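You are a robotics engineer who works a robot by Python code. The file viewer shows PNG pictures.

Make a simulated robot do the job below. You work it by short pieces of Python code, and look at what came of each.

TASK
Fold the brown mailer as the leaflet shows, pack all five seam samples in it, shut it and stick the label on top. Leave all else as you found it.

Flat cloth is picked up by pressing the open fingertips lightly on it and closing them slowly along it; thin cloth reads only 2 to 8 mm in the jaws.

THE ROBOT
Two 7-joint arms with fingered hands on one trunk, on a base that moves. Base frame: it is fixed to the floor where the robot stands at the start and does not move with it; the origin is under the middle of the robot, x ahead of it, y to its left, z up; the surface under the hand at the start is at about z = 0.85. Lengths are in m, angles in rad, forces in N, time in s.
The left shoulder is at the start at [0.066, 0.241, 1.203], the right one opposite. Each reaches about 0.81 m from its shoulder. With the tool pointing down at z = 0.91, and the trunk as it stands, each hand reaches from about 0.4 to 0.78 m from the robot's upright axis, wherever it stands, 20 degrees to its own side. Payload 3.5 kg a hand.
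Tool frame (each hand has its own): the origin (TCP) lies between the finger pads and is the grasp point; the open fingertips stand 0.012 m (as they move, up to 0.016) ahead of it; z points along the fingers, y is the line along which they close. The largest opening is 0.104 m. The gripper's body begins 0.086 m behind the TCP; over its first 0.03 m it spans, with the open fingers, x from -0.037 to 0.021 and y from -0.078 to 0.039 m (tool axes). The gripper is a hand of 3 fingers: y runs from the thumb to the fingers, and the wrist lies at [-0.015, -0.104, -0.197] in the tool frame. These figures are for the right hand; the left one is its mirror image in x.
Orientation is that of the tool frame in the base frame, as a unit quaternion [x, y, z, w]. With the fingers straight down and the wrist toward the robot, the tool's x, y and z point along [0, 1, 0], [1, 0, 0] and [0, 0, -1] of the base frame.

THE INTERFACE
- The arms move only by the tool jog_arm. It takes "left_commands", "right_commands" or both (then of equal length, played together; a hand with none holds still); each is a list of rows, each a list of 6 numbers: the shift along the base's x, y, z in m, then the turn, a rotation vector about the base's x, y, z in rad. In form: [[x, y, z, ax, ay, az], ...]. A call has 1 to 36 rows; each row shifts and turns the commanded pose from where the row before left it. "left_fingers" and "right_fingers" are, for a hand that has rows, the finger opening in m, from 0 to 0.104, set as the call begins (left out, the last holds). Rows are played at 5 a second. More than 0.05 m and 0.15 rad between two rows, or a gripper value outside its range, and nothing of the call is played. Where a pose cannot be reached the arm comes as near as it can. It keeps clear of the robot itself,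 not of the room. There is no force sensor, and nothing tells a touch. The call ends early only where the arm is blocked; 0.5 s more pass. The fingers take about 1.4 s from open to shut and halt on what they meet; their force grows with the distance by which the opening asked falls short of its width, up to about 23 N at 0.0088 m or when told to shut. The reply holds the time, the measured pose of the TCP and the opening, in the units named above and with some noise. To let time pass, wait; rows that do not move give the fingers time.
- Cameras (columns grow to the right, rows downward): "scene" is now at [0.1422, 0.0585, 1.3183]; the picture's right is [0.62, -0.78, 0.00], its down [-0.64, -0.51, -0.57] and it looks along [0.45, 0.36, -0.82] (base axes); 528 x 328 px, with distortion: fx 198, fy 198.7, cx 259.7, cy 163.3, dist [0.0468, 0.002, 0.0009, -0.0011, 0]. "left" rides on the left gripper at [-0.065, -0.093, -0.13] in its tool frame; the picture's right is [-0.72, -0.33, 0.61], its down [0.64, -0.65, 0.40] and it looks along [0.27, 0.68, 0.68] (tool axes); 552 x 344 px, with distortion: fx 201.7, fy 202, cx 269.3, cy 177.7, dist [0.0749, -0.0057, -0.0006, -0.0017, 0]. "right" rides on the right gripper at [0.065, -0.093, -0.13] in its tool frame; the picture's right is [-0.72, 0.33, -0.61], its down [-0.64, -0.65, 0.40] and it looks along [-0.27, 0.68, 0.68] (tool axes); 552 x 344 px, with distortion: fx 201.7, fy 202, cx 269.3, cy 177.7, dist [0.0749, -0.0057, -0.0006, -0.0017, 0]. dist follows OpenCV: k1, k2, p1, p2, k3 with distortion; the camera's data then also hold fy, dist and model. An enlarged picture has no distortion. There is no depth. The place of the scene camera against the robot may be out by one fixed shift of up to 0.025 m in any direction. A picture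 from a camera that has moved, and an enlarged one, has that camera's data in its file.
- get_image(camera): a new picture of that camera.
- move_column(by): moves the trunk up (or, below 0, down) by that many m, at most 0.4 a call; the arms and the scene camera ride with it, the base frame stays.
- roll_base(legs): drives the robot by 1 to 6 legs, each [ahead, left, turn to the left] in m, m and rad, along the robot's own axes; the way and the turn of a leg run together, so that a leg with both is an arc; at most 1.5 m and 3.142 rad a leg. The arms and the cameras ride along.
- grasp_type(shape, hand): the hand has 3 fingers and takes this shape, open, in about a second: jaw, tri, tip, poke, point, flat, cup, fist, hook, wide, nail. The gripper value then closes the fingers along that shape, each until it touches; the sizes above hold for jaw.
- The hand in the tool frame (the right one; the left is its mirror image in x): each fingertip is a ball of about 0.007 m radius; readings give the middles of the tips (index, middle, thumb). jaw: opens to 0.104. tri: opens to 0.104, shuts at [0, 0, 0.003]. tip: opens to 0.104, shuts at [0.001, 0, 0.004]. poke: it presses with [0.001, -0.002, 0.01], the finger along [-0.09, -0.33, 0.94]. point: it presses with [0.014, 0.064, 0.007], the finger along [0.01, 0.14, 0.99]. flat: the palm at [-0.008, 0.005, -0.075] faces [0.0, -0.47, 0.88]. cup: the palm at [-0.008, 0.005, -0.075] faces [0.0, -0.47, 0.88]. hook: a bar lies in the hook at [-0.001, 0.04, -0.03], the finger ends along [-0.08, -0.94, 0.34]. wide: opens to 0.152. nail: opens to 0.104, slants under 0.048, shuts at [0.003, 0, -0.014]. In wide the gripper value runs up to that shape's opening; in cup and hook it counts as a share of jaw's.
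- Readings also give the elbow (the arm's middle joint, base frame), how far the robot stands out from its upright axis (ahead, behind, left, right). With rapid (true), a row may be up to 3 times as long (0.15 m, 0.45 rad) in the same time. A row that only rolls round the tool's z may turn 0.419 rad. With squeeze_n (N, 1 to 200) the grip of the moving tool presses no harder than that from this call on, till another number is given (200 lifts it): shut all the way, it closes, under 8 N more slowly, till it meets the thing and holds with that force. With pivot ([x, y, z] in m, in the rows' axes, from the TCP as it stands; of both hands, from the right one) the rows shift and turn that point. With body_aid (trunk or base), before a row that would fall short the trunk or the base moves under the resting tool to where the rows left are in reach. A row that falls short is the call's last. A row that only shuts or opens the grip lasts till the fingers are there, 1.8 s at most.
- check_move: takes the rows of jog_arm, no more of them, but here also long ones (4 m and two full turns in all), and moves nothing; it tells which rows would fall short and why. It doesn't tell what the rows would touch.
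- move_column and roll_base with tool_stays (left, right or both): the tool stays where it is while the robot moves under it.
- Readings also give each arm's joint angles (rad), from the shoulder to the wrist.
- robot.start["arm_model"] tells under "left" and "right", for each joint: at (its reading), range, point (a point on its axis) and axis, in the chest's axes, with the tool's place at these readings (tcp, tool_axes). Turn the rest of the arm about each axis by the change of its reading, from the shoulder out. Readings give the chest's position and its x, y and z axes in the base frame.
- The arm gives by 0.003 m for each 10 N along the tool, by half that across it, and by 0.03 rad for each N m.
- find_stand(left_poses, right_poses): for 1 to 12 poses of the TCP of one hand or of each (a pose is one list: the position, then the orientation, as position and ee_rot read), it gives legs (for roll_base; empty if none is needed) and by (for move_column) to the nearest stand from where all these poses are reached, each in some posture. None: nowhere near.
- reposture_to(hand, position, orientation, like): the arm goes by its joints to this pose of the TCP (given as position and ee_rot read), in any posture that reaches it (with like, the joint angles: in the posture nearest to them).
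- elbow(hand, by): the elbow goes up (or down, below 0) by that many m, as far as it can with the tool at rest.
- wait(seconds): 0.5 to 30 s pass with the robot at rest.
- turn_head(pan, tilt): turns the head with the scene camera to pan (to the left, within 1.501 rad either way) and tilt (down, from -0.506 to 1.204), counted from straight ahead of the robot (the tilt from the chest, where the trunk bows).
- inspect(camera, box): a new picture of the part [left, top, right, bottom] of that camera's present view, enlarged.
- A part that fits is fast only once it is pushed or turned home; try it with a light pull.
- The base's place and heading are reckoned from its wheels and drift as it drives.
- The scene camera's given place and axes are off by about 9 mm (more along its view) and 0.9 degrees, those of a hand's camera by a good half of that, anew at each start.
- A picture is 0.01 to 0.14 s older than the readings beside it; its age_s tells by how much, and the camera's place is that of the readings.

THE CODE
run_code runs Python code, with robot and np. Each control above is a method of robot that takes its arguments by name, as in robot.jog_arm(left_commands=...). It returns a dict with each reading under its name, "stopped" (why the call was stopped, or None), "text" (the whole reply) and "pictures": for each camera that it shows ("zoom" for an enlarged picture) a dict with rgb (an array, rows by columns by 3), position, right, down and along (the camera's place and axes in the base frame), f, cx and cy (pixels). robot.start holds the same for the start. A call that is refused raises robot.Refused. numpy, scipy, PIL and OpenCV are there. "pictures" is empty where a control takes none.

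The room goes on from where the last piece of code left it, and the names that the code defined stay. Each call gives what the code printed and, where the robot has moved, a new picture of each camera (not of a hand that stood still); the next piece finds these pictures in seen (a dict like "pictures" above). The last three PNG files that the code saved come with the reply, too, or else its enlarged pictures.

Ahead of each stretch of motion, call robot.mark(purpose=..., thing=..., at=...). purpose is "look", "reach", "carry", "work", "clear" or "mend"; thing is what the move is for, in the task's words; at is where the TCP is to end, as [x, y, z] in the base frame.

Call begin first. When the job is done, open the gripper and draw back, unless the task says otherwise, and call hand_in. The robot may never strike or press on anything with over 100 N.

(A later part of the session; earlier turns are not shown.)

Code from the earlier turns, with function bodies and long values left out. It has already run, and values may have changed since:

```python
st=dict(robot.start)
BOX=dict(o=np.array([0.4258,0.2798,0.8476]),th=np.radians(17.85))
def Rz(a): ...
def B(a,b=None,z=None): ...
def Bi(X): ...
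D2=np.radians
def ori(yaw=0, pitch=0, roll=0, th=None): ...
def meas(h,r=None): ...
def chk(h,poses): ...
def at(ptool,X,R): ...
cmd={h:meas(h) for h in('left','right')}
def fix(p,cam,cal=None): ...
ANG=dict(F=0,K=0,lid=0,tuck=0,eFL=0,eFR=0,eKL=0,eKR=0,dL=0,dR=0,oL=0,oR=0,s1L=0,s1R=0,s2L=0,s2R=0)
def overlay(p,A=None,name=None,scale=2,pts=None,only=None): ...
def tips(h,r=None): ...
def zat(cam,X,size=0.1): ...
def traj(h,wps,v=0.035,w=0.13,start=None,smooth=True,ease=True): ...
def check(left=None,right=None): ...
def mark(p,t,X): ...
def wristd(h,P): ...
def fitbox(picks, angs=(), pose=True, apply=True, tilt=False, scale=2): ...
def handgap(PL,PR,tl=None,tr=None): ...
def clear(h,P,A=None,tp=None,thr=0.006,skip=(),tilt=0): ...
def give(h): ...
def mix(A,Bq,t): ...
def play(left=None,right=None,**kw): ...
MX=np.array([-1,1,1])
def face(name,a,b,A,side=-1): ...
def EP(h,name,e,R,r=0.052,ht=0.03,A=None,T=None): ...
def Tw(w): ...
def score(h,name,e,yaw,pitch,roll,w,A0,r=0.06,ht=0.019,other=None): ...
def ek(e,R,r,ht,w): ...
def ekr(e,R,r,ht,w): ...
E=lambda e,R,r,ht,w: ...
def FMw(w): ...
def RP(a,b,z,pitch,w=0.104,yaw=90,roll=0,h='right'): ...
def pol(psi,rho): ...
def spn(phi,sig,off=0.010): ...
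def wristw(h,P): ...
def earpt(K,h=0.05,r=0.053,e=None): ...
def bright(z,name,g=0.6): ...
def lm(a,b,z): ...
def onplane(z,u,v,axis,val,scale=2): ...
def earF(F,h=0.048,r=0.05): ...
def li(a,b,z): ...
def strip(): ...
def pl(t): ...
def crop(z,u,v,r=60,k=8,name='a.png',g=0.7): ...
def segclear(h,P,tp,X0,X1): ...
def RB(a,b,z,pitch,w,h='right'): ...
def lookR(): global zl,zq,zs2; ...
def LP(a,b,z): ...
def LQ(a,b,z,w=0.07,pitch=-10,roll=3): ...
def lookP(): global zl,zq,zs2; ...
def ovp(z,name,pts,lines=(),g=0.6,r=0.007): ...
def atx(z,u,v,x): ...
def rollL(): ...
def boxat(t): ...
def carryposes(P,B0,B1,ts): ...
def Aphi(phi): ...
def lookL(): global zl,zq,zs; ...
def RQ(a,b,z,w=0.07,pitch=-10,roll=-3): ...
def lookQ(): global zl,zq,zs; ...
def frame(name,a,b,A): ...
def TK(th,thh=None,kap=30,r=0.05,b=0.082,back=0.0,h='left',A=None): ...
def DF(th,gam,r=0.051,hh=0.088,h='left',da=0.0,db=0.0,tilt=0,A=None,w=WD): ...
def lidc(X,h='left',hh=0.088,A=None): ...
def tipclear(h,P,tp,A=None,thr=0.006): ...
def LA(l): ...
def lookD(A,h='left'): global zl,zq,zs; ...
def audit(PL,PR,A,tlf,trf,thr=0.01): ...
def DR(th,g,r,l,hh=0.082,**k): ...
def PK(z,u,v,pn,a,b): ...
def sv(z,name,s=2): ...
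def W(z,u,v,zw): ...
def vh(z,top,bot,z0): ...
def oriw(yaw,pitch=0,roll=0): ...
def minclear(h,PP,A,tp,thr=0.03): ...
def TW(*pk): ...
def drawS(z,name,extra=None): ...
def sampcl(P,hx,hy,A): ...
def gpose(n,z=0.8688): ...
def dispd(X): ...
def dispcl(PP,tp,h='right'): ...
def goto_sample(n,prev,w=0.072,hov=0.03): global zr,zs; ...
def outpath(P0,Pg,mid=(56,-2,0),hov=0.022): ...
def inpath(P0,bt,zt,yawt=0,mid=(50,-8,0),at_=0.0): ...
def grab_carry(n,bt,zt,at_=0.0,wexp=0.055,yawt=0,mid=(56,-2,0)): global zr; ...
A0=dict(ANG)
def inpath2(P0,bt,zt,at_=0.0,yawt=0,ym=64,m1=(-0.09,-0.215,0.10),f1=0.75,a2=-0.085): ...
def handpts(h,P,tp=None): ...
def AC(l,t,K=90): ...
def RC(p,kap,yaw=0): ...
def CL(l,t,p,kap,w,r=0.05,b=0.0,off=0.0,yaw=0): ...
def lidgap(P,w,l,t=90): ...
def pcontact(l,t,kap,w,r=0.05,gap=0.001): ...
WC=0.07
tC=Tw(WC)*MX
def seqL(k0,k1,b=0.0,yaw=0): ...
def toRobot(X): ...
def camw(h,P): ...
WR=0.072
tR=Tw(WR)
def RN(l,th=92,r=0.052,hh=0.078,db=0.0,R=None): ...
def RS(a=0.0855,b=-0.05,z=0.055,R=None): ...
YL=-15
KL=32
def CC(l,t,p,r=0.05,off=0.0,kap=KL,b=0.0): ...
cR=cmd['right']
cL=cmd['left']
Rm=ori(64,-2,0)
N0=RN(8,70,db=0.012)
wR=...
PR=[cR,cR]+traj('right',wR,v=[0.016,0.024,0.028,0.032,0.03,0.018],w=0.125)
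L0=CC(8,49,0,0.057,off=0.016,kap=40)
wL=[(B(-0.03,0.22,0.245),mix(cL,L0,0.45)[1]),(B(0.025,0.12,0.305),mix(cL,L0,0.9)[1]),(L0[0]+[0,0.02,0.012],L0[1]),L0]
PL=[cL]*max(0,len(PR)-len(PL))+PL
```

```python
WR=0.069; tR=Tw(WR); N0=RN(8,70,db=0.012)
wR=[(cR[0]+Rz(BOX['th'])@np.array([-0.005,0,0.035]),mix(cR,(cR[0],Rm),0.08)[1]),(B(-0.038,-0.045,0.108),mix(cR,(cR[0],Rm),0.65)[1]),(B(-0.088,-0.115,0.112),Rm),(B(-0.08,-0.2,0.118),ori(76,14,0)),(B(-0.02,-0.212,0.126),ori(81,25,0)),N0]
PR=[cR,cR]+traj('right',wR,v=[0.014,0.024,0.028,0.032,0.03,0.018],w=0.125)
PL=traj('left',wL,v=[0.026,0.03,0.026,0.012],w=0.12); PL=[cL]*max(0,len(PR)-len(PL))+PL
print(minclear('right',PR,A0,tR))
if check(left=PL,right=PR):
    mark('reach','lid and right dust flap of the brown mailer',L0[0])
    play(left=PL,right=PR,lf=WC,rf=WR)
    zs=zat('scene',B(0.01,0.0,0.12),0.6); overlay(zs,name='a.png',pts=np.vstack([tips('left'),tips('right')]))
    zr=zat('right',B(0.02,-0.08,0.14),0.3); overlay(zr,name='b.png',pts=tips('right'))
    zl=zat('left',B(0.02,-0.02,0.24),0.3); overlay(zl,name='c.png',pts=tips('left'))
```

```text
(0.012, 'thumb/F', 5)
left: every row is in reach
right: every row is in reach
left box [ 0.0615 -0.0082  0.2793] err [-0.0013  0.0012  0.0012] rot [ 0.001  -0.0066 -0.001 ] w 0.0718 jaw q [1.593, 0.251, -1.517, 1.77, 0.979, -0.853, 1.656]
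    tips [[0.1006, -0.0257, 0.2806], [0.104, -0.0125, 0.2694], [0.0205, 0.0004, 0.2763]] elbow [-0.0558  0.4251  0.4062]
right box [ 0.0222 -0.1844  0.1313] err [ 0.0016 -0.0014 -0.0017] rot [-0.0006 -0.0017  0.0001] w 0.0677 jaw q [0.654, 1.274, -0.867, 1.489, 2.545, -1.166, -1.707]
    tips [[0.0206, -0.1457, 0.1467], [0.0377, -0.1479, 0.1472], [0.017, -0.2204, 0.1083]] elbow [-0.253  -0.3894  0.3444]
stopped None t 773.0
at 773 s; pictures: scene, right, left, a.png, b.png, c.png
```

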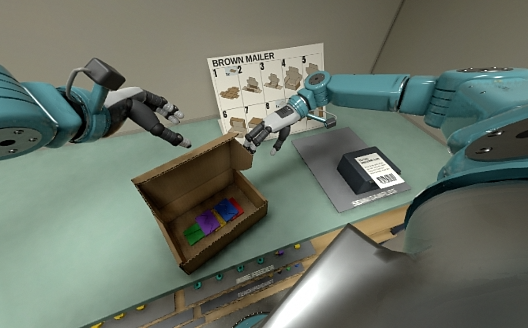

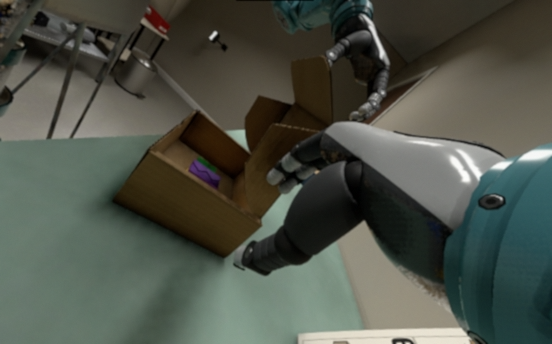

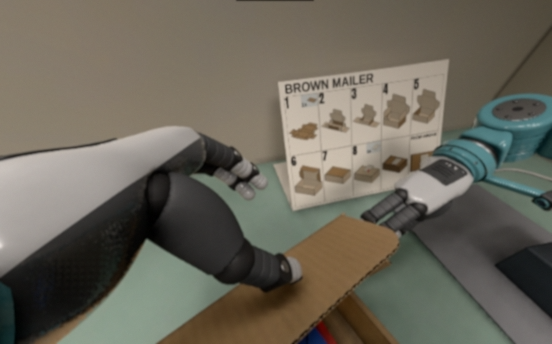

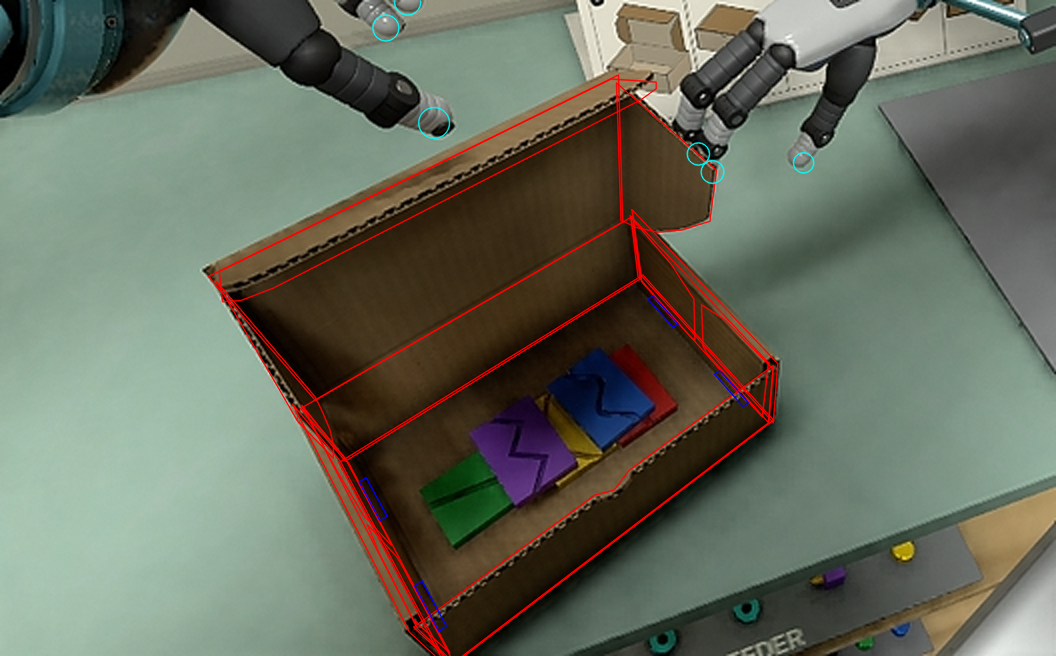

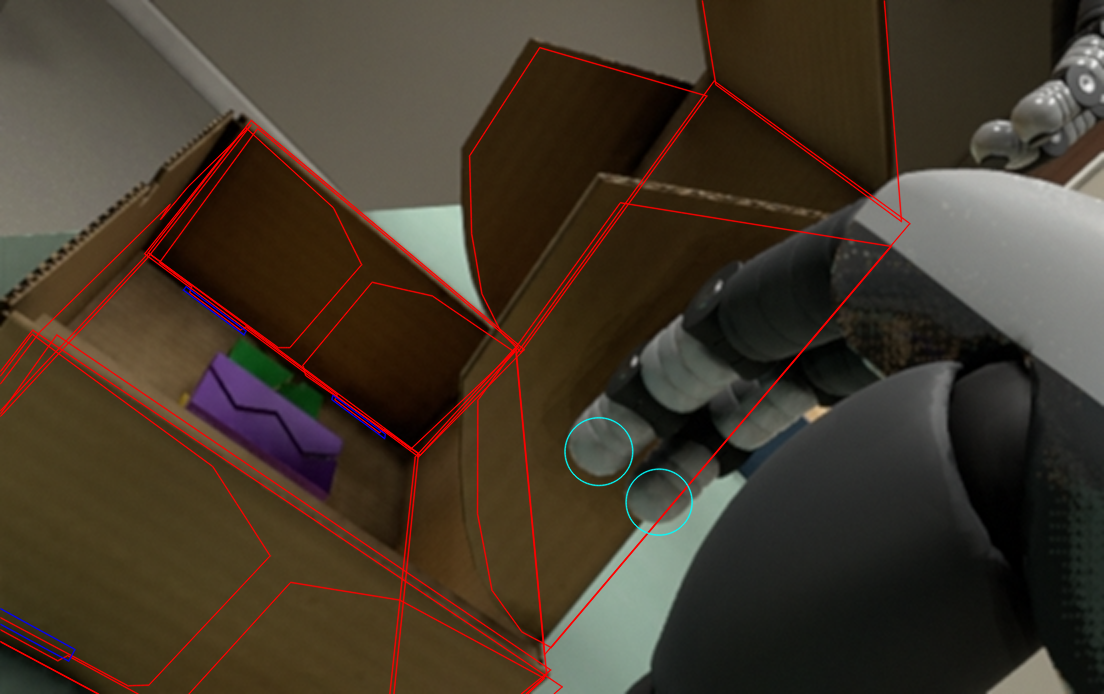

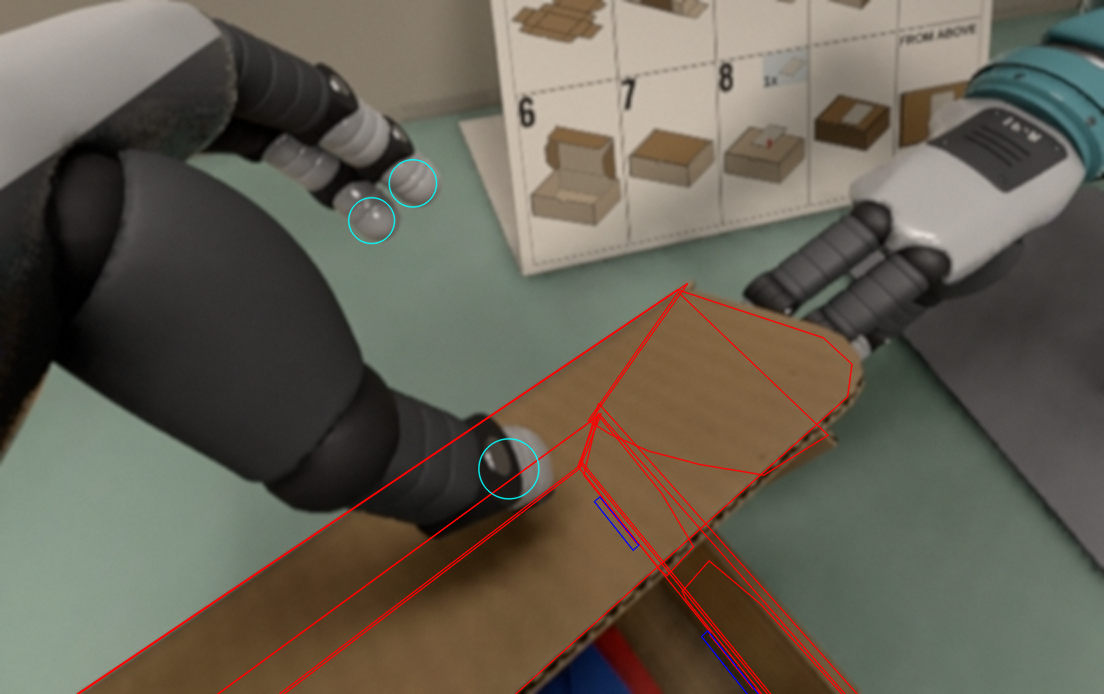

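```python
zr2=zat('right',B(-0.02,-0.10,0.04),0.3); overlay(zr2,name='a.png')
zs2=zat('scene',B(-0.07,0.0,0.05),0.42); overlay(zs2,name='b.png')
```

```text
at 773 s; pictures: a.png, b.png
```

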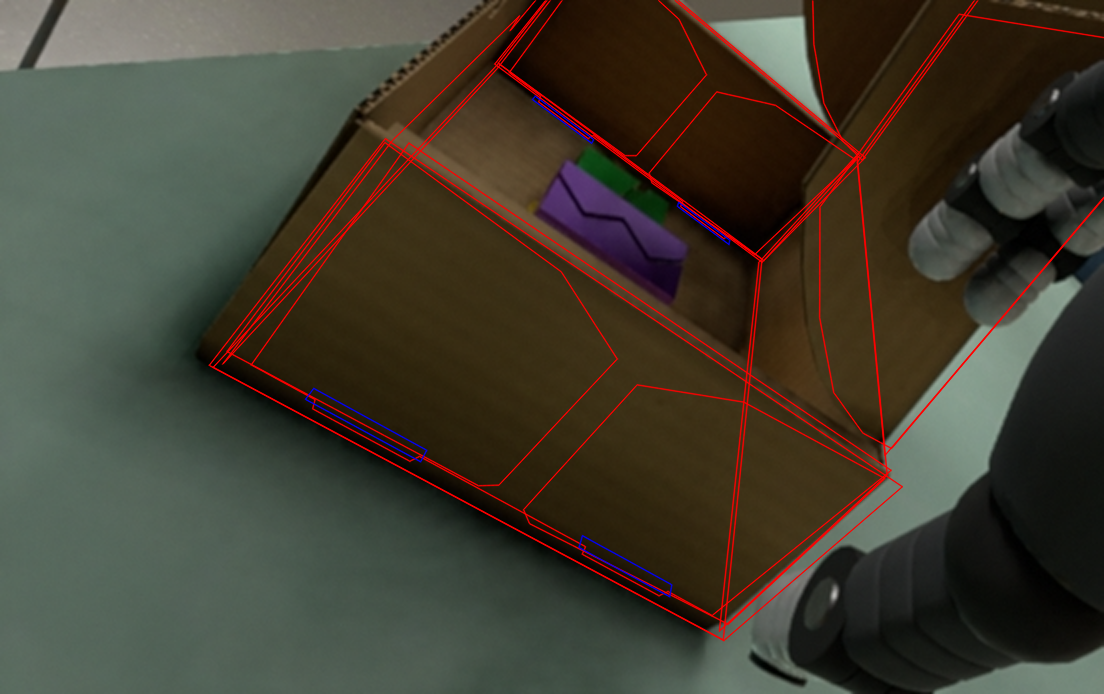

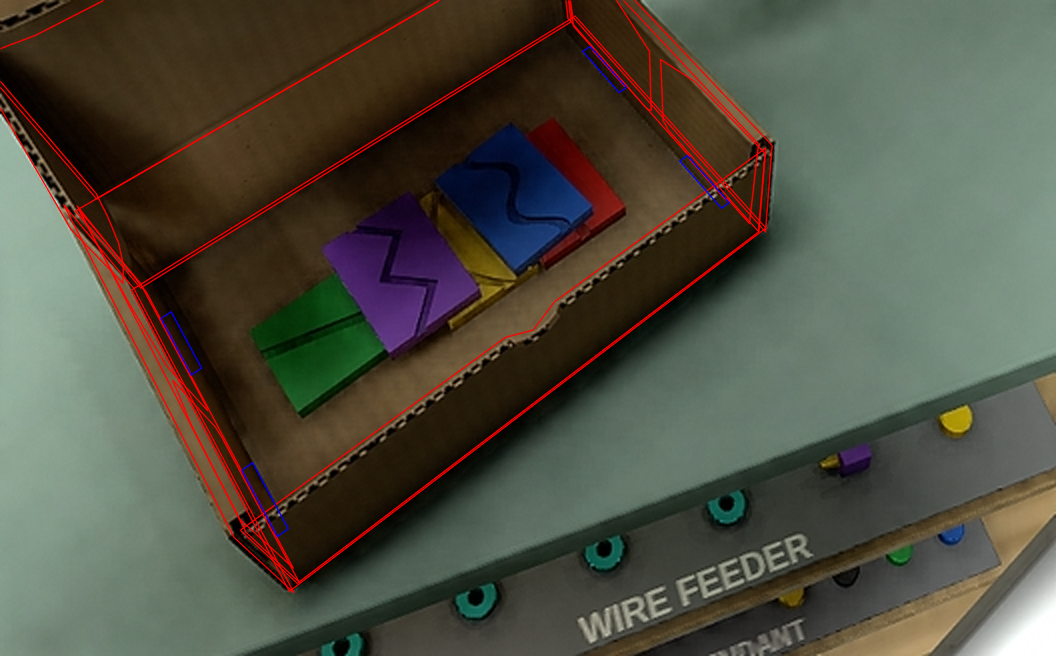

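```python
fix_old=fix
def fix(p,cam):
    q=fix_old(p,cam)
    if cam=='scene': q=dict(q); q['position']=np.array(q['position'])+[-0.0037,0.0004,0]
    return q
for z in (zs,zs2): z['position']=np.array(z['position'])+[-0.0037,0.0004,0]
e=0.002
pk=[PK(zr,533,40,'dL',0.271+e,0.1751),PK(zr,462,150,'dL',0.2186+e,0.1751),PK(zr,601,176,'dR',0.271+e,-0.1751),PK(zr,460,378,'dR',0.2186+e,-0.1751),PK(zr,232,113,'F',-0.1538-e,0.1152),
    PK(zr2,361,108,'F',-0.1538-e,-0.1152),PK(zr2,358,122,'oR',-0.0776,-0.1968-e),PK(zr2,200,355,'oR',-0.0776,-0.1187),PK(zr2,712,628,'oR',0.0776,-0.1187),PK(zr2,886,474,'oR',0.0776,-0.1968-e),
    PK(zl,692,284,'lid',0.3021+e,-0.1068),PK(zl,835,443,'dR',0.271+e,-0.1751),
    PK(zs,205,270,'lid',0.3021+e,0.1068),PK(zs,716,168,'dR',0.271+e,-0.1751),PK(zs2,773,142,'oR',-0.0776,-0.1968-e),PK(zs2,231,530,'oL',-0.0776,0.1968+e),PK(zs2,292,590,'oL',-0.0776,0.1187),PK(zs2,247,536,'F',-0.1538-e,0.1152),PK(zs2,768,153,'F',-0.1538-e,-0.1152),
    PK(zl,690,568,'tuck',0.3738+e,-0.03)]
fitbox(pk[:-1],angs=('lid','dL','dR','K','F')); print(BOX)
overlay(zr,name='a.png',pts=tips('right')); overlay(zl,name='b.png',pts=tips('left'))
```

```text
move [-0.0038  0.0008] turn -0.19  {'lid': 7.7, 'dL': 92.0, 'dR': 72.7, 'K': 91.2, 'F': 86.5} res mm [1.5 1.9 1.6 1.7 3.4 0.5 3.1 1.4 1.3 2.7 2.1 1.2 1.5 0.8 0.6 1.5 0.9 0.8 2.3]
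{'o': array([0.3966, 0.1318, 0.8514]), 'th': np.float64(0.30072630270922257)}
at 773 s; pictures: a.png, b.png
```

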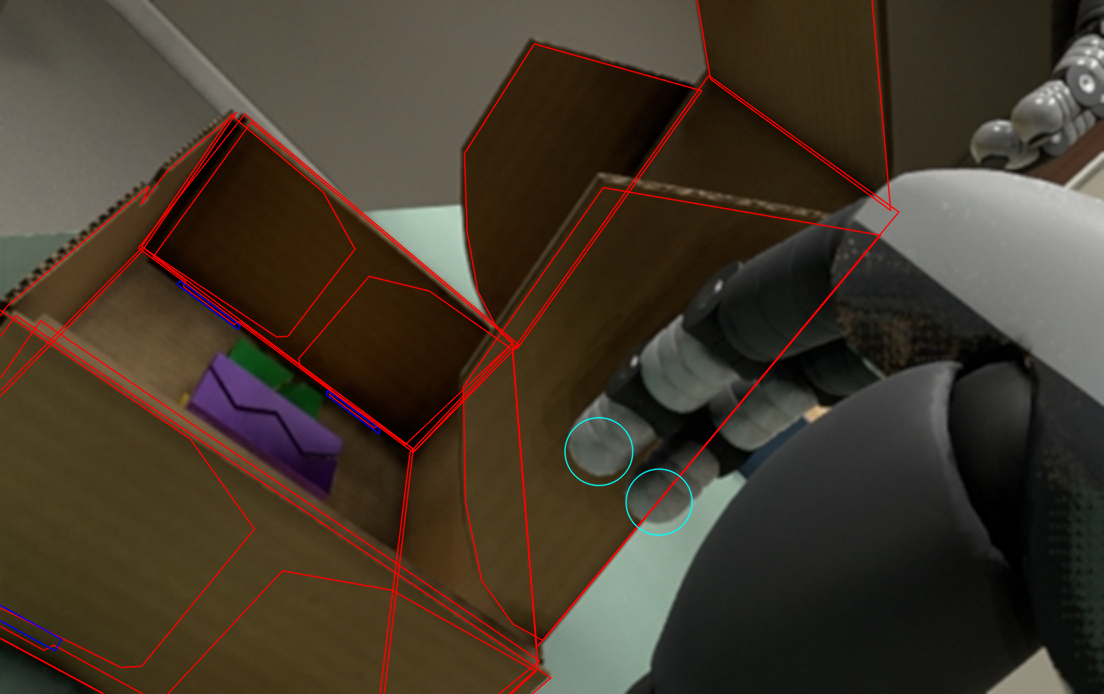

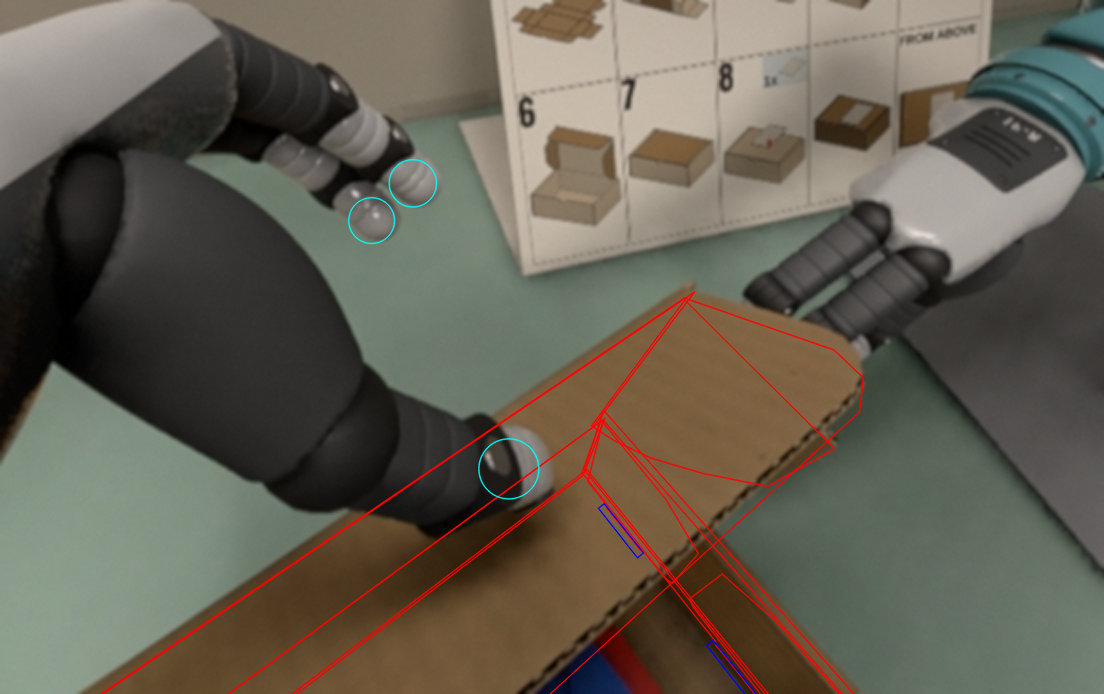

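```python
DZ=np.array([0,0,0.002])
def CC(l,t,p,r=0.05,off=0.0,kap=KL,b=0.0):
    P=CL(l,t,p,kap,WC,r,b,off,YL); return (P[0]+DZ,P[1])
PRa=traj('right',[RN(9,93)],v=0.007); PLa=traj('left',[CC(9,46,0,0.057,kap=40)],v=0.004)
n=max(len(PRa),len(PLa)); PRa+= [PRa[-1]]*(n-len(PRa)); PLa=[cmd['left']]*(n-len(PLa))+PLa
ls=9+24*(1-np.cos(np.linspace(0,np.pi,10)[1:]))/2
PRb=[RN(l,93,r=0.052-0.003*(l-9)/24) for l in ls]; PLb=[CC(l,46+2*(l-9)/24,0,0.057-0.002*(l-9)/24,kap=40-4*(l-9)/24) for l in ls]
PL=PLa+PLb; PR=PRa+PRb
if check(left=PL,right=PR):
    mark('work','lid of the brown mailer',PL[-1][0])
    play(left=PL,right=PR)
    A=dict(AC(33,48),K=91,F=86.5)
    zs=zat('scene',B(0.0,0.0,0.10),0.55); overlay(zs,name='a.png',A=A,pts=np.vstack([tips('left'),tips('right')]))
    zr=zat('right',B(0.02,-0.10,0.11),0.3); overlay(zr,name='b.png',A=A,pts=tips('right'))
    zl=zat('left',B(-0.04,-0.02,0.2),0.35); overlay(zl,name='c.png',A=A,pts=tips('left'))
```

```text
left: every row is in reach
right: every row is in reach
left box [-0.0172 -0.0062  0.2249] err [-0.0014  0.0033  0.0018] rot [-0.0025 -0.0024 -0.0023] w 0.0718 jaw q [1.487, 0.241, -1.588, 2.044, 0.689, -1.049, 1.909]
    tips [[0.0219, -0.0238, 0.2256], [0.0259, -0.011, 0.2151], [-0.0591, 0.0036, 0.2221]] elbow [-0.0566  0.4253  0.3756]
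right box [-0.0048 -0.1521  0.0994] err [ 0.0018 -0.0008 -0.0013] rot [-0.0006 -0.0017  0.0035] w 0.0679 jaw q [0.511, 1.302, -0.873, 1.641, 2.566, -0.998, -1.777]
    tips [[-0.0066, -0.1133, 0.1148], [0.0106, -0.1155, 0.1153], [-0.0099, -0.1881, 0.0764]] elbow [-0.2651 -0.3947  0.3398]
stopped None t 776.5
at 777 s; pictures: scene, right, left, a.png, b.png, c.png
```

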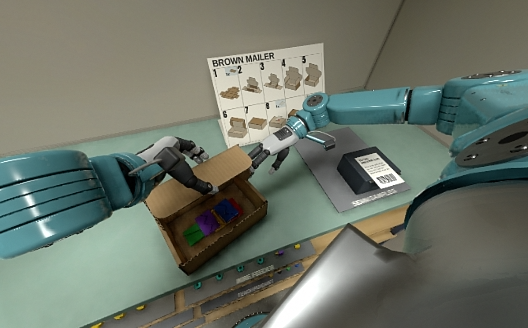

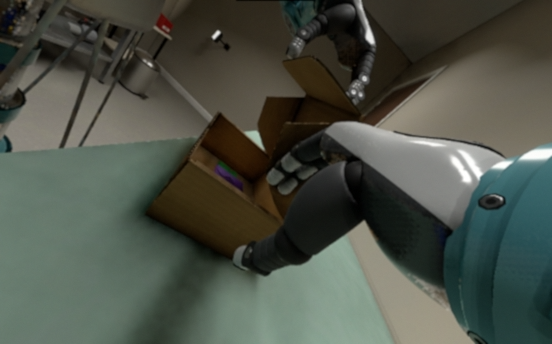

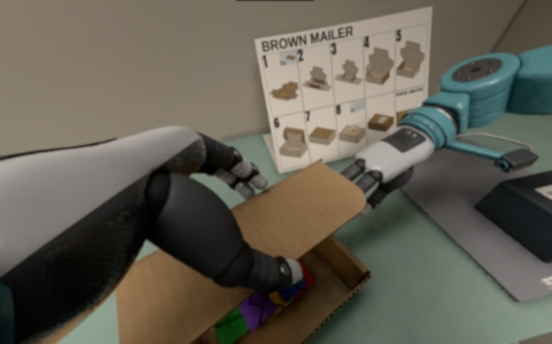

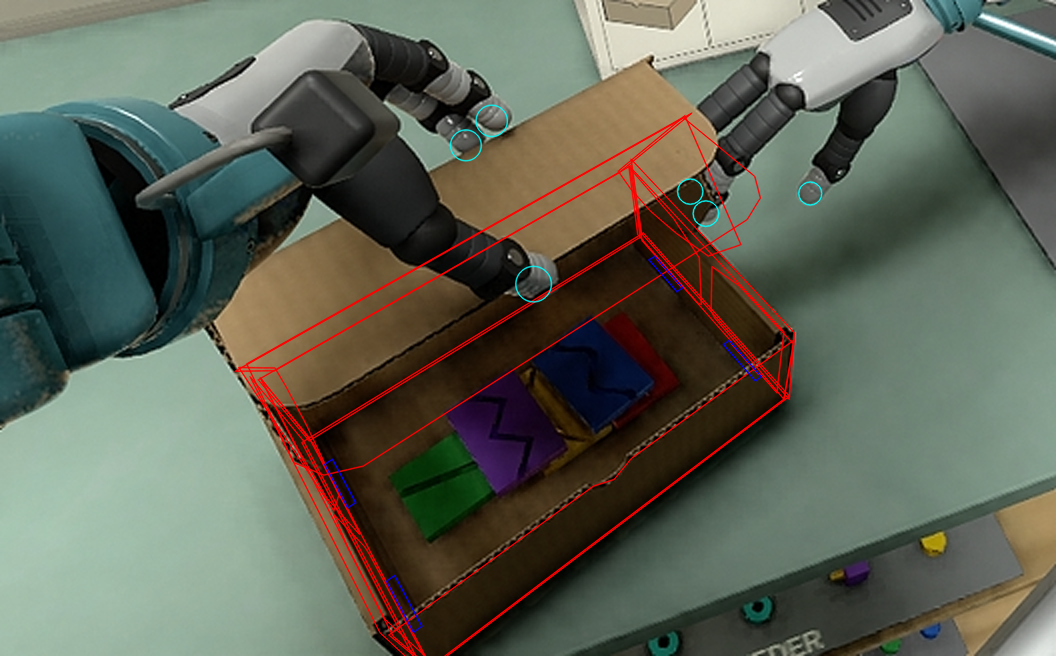

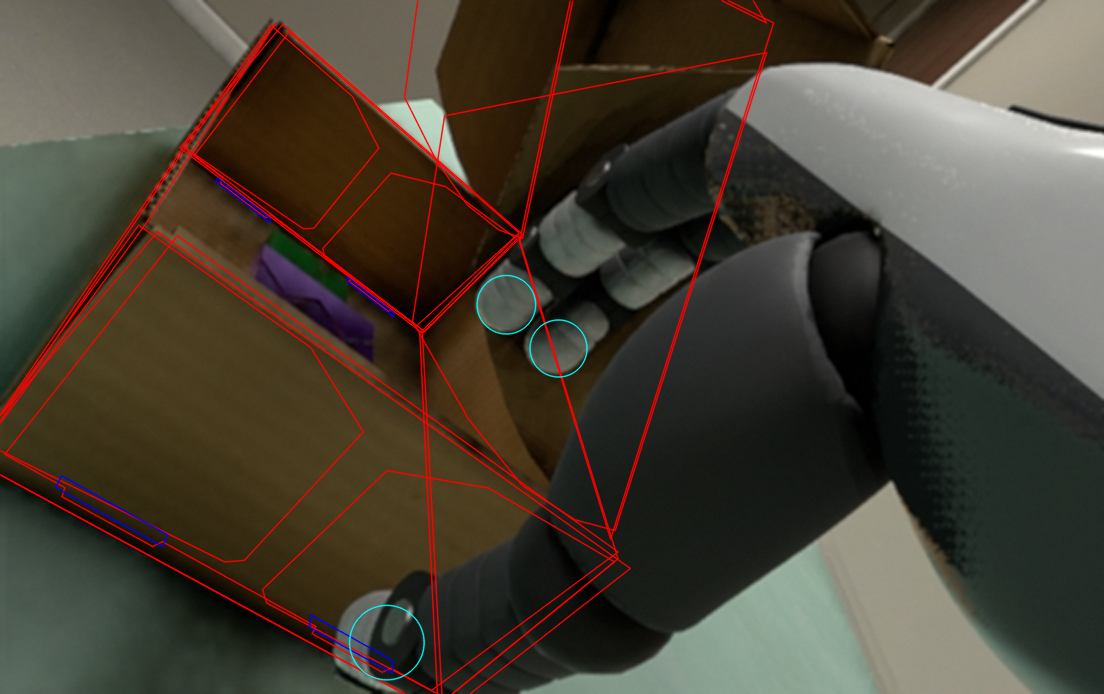

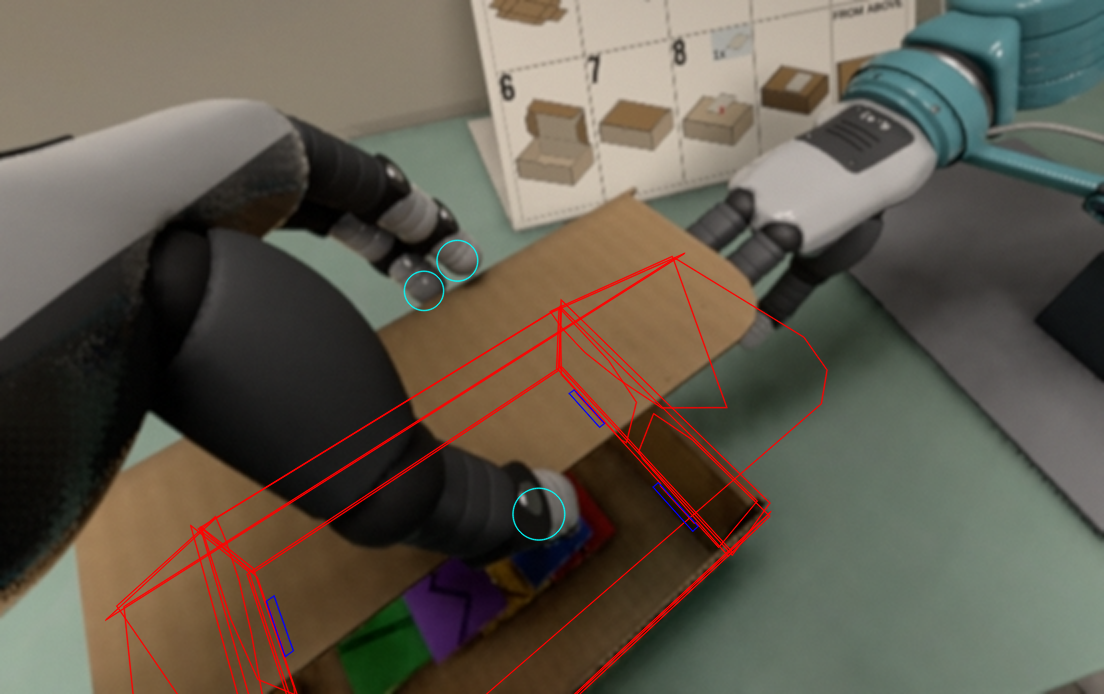

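```python
ANG.update(lid=20,tuck=72,dR=95)
z1=zat('right',B(0.0,-0.02,0.19),0.36); overlay(z1,name='a.png',pts=tips('left'))
z2=zat('scene',B(0.06,0.11,0.09),0.14); bright(z2,'b.png',0.6)
z3=zat('right',B(0.05,-0.11,0.085),0.09); bright(z3,'c.png',0.55)
```

```text
at 777 s; pictures: a.png, b.png, c.png
```

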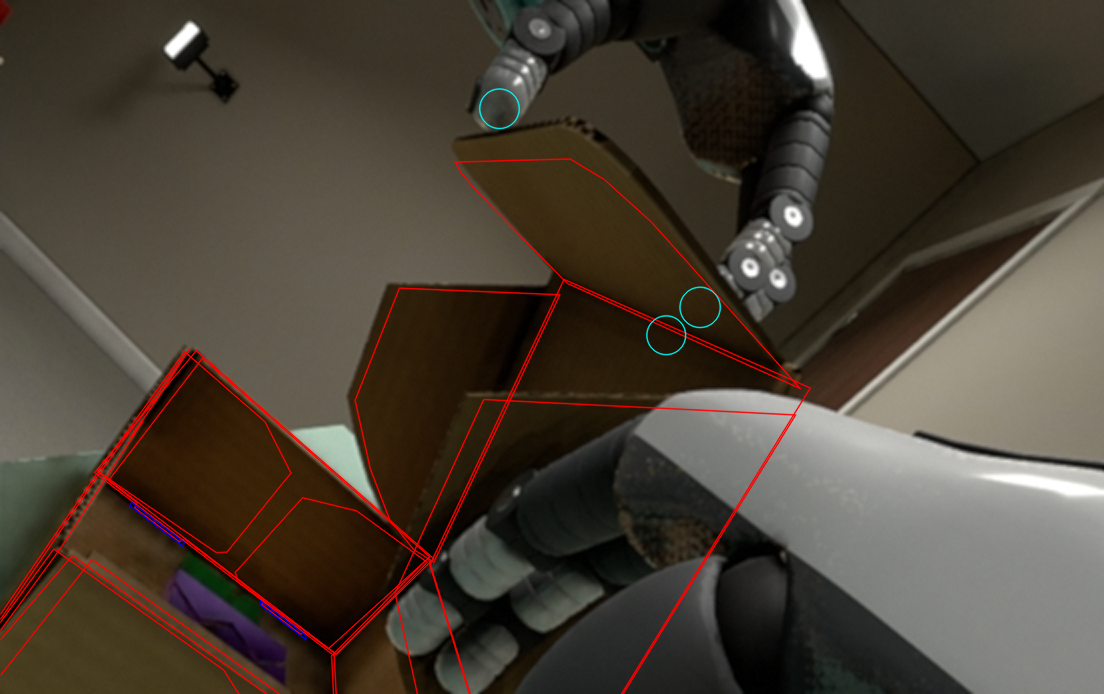

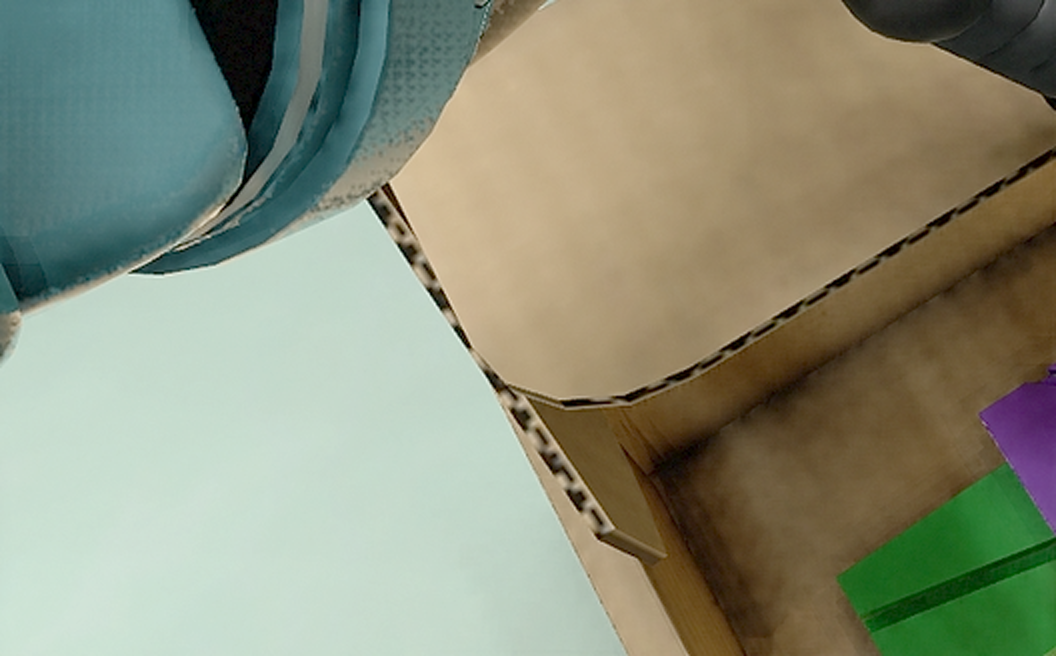

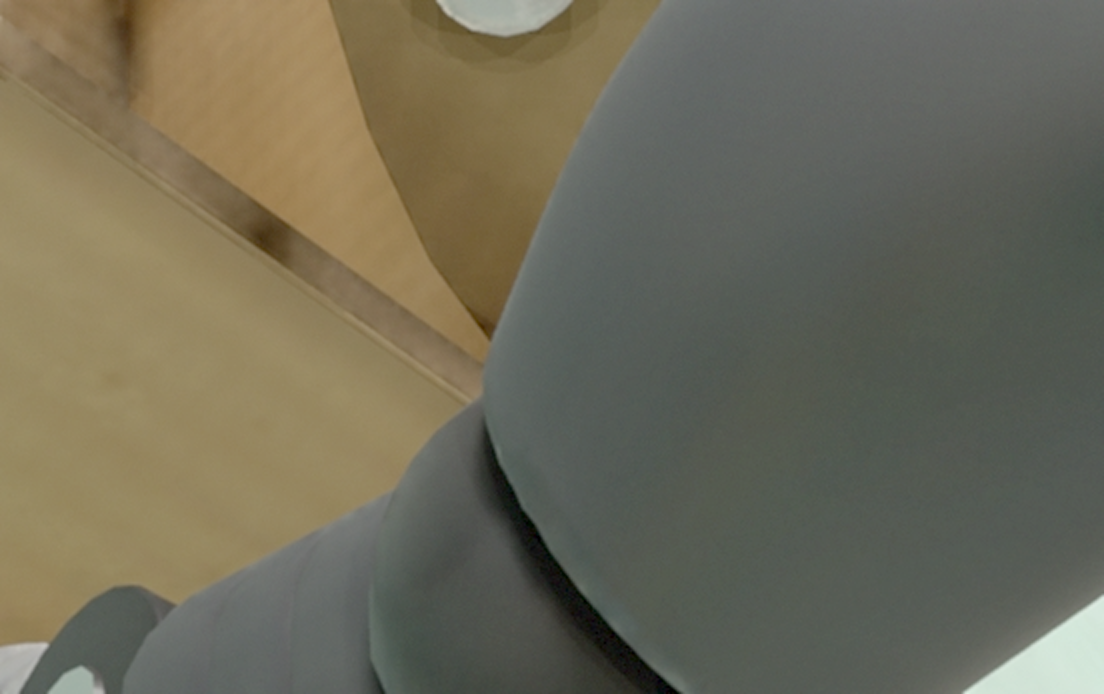

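```python
pk=[PK(z1,453,142,'tuck',0.3738+e,0.0841),PK(z1,572,121,'tuck',0.3738+e,-0.0841),PK(z1,797,370,'lid',0.3021+e,-0.1068),PK(z1,388,284,'dL',0.271+e,0.1751),PK(z1,347,398,'dL',0.2186+e,0.1751),PK(z1,467,394,'dR',0.271+e,-0.1751),
    PK(zl,634,191,'lid',0.3021+e,-0.1068),PK(zs,650,60,'lid',0.3021+e,-0.1068),PK(z2,603,536,'dL',0.271+e,0.1751),PK(z2,661,559,'dL',0.2186+e,0.1751),PK(z2,626,403,'tuck',0.3738+e,0.0841),
    PK(z1,190,349,'F',-0.1538-e,0.1152),PK(zs,793,329,'oR',-0.0776,-0.1968-e),PK(zs,374,632,'oL',-0.0776,0.1968+e),PK(zr,150,226,'oR',-0.0776,-0.1968-e)]
fitbox(pk[:-1],angs=('lid','tuck','dL','dR','K')); print(BOX)
def LT(X,A=None):
    A=A or ANG; C,ea,eb,ni=frame('lid',0.3021,0,A); C=C+DZ; _,ta,_,tn=frame('tuck',0.3021,0,A); X=np.atleast_2d(X)
    return np.round(np.stack([-(X-C)@ea,-(X-C)@ni-0.008,(X-C)@ta,-(X-C)@tn-0.008],1),4)
print('s on lid, gap to lid, r on tuck, gap to tuck'); print(LT(tips('left')))
overlay(z1,name='a.png',pts=tips('left')); overlay(zl,name='b.png',pts=tips('left'))
```

```text
move [0.0009 0.003 ] turn 0.26  {'lid': 21.9, 'tuck': 64.3, 'dL': 92.1, 'dR': 97.2, 'K': 91.0} res mm [1.5 0.5 1.  1.8 2.1 1.1 0.5 0.9 0.4 0.6 4.4 2.3 2.8 1.2]
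{'o': array([0.3965, 0.1349, 0.8514]), 'th': np.float64(0.3052275829144418)}
s on lid, gap to lid, r on tuck, gap to tuck
[[-0.0069 -0.0018 -0.0026  0.0009]
 [ 0.0043 -0.0021 -0.0072 -0.0094]
 [-0.035  -0.0776  0.0779 -0.0066]]
at 777 s; pictures: a.png, b.png
```

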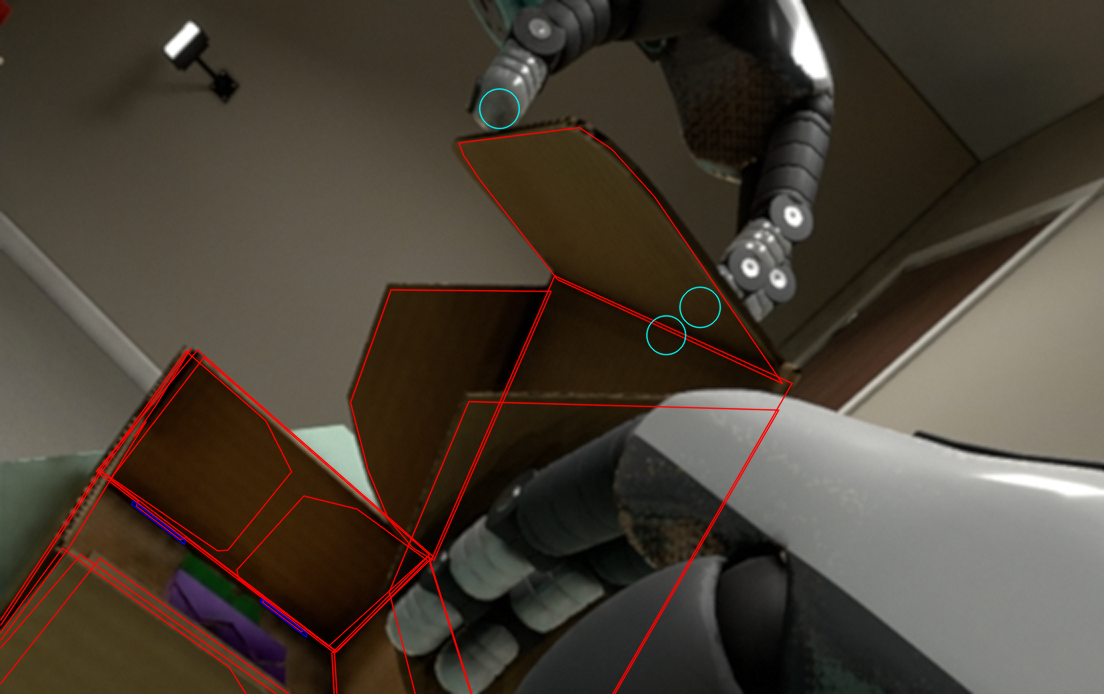

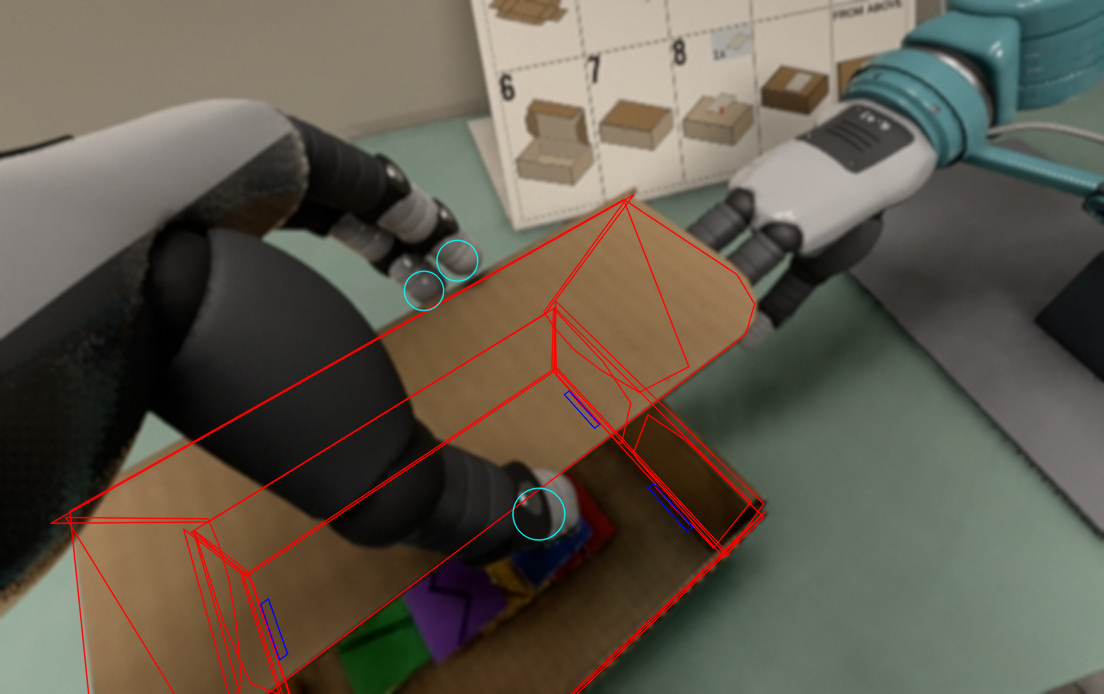

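```python
GAP=-0.0015
def CP(l,t,r,kap=KL,gap=GAP,off=0.0):
    for p in np.arange(-60,70,0.25):
        P=CC(l,t,p,r,off,kap)
        if LT((P[1]@tC.T).T+P[0],AC(l,t))[:2,1].min()>gap: return P,p
def CF(l,s,p,kap=KL,gap=GAP,b=None,w=None):
    t=tC if w is None else Tw(w)*MX
    X,ea,eb,ni=frame('lid',0.3021-s,-0.012 if b is None else b,AC(l,90)); R=RC(p,kap,YL); P=at(t[1],X+DZ-ni*(0.008+gap),R)
    g=LT((R@t.T).T+P[0],AC(l,90))[:2,1].min(); return (P[0]-ni*(gap-g),R)
print(Bi(tips('left')).round(4), LT(tips('left'),AC(23,64)))
W1=CF(23,0.006,-18,37); W2=CF(23,0.012,-32,37)
steps=[(23,47,0.058,37),(23,66,0.057,36),(25,82,0.056,35),(35,80,0.056,34),(45,78,0.055,32),(52,90,0.052,32),(57,105,0.049,32),(65,105,0.049,32)]
WS=[CP(l,t,r,k) for l,t,r,k in steps]
for P in (W1,W2): print(LT((P[1]@tC.T).T+P[0],AC(23,47)).tolist())
for (P,p),(l,t,r,k) in zip(WS,steps): print(l,t,p,LT((P[1]@tC.T).T+P[0],AC(l,t))[:2,:2].tolist(),clear('left',P,AC(l,t),tC,0.006),round(wristd('left',P),3),handgap(P,meas('right'),tC,tR))
print(chk('left',traj('left',[W1,W2]+[w[0] for w in WS],v=0.02,w=0.14)))
```

```text
[[ 0.0209 -0.0269  0.2256]
 [ 0.025  -0.0142  0.2151]
 [-0.0599  0.0008  0.2221]] [[-0.0074 -0.0025 -0.0017  0.0011]
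 [ 0.0039 -0.0028 -0.0063 -0.0092]
 [-0.0357 -0.0782  0.0788 -0.0067]]
[[-0.0031, 0.0019, -0.0051, 0.001], [0.006, -0.0015, -0.0088, -0.008], [-0.0551, -0.0596, 0.0753, -0.0029]]
[[0.0047, 0.0035, -0.0116, -0.0036], [0.012, -0.0015, -0.0129, -0.0123], [-0.0616, -0.0433, 0.0678, 0.013]]
23 47 -30.5 [[0.0195, 0.0036], [0.027, -0.0012]] {} 0.448 (0.116, 'finger', 'finger')
23 66 -20.5 [[0.0243, 0.0022], [0.033, -0.0013]] {} 0.42 (0.113, 'finger', 'finger')
25 82 -13.5 [[0.0333, 0.0013], [0.0425, -0.0014]] {} 0.402 (0.107, 'finger', 'knuckle')
35 80 -4.0 [[0.0314, 0.0017], [0.0409, -0.0013]] {} 0.367 (0.101, 'finger', 'finger')
45 78 4.25 [[0.0313, 0.0021], [0.0408, -0.0012]] {} 0.346 (0.095, 'finger', 'finger')
52 90 11.0 [[0.0425, 0.0024], [0.0522, -0.0013]] {} 0.344 (0.091, 'finger', 'finger')
57 105 13.5 [[0.0581, 0.0029], [0.0677, -0.0013]] {} 0.355 (0.089, 'finger', 'finger')
65 105 21.5 [[0.0579, 0.0035], [0.0677, -0.0012]] {} 0.357 (0.087, 'finger', 'finger')
every row is in reach
at 777 s; pictures: scene
```

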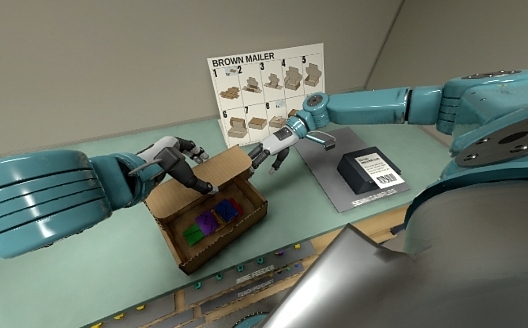

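```python
W1=CF(22.5,0.004,-20,37,b=-0.014); W2=CF(22.5,0.012,-33,37,b=-0.014)
mark('mend','tuck flap of the brown mailer',W2[0])
play(left=traj('left',[W1,W2],v=0.012,w=0.09))
def lookC(A):
    global zs,zr,zl
    zr=zat('right',B(-0.01,-0.02,0.16),0.42); overlay(zr,name='a.png',A=A,pts=tips('left'))
    zl=zat('left',B(-0.03,-0.02,0.17),0.35); overlay(zl,name='b.png',A=A,pts=tips('left'))
    zs=zat('scene',B(0.0,0.0,0.10),0.55); overlay(zs,name='c.png',A=A,pts=np.vstack([tips('left'),tips('right')]))
    print(LT(tips('left'),A),give('left'),give('right'))
lookC(dict(ANG,lid=21.5,tuck=48))
```

```text
left box [-0.002  -0.0101  0.2436] err [-0.002   0.0024  0.0039] rot [-0.0044 -0.0029 -0.0044] w 0.0673 jaw q [1.555, 0.127, -1.454, 1.567, 1.543, -1.141, 1.499]
    tips [[0.0265, -0.0261, 0.2236], [0.0261, -0.0112, 0.2139], [-0.0376, -0.0019, 0.2646]] elbow [-0.0517  0.3878  0.3981]
right box [-0.0065 -0.155   0.0995] err [ 0.0017 -0.0008 -0.0012] rot [-0.0006 -0.0017  0.0035] w 0.0679 jaw q [0.511, 1.302, -0.873, 1.642, 2.566, -0.998, -1.775]
    tips [[-0.0081, -0.1163, 0.1149], [0.0091, -0.1185, 0.1154], [-0.0117, -0.191, 0.0765]] elbow [-0.2677 -0.3965  0.3398]
stopped None t 778.5
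[[-0.0029  0.0016 -0.0052  0.0006]
 [ 0.0058 -0.0024 -0.0081 -0.0086]
 [-0.0654 -0.0419  0.069   0.0179]] [-0.002   0.0024  0.0039] [ 0.0017 -0.0008 -0.0012]
at 779 s; pictures: scene, left, a.png, b.png, c.png
```

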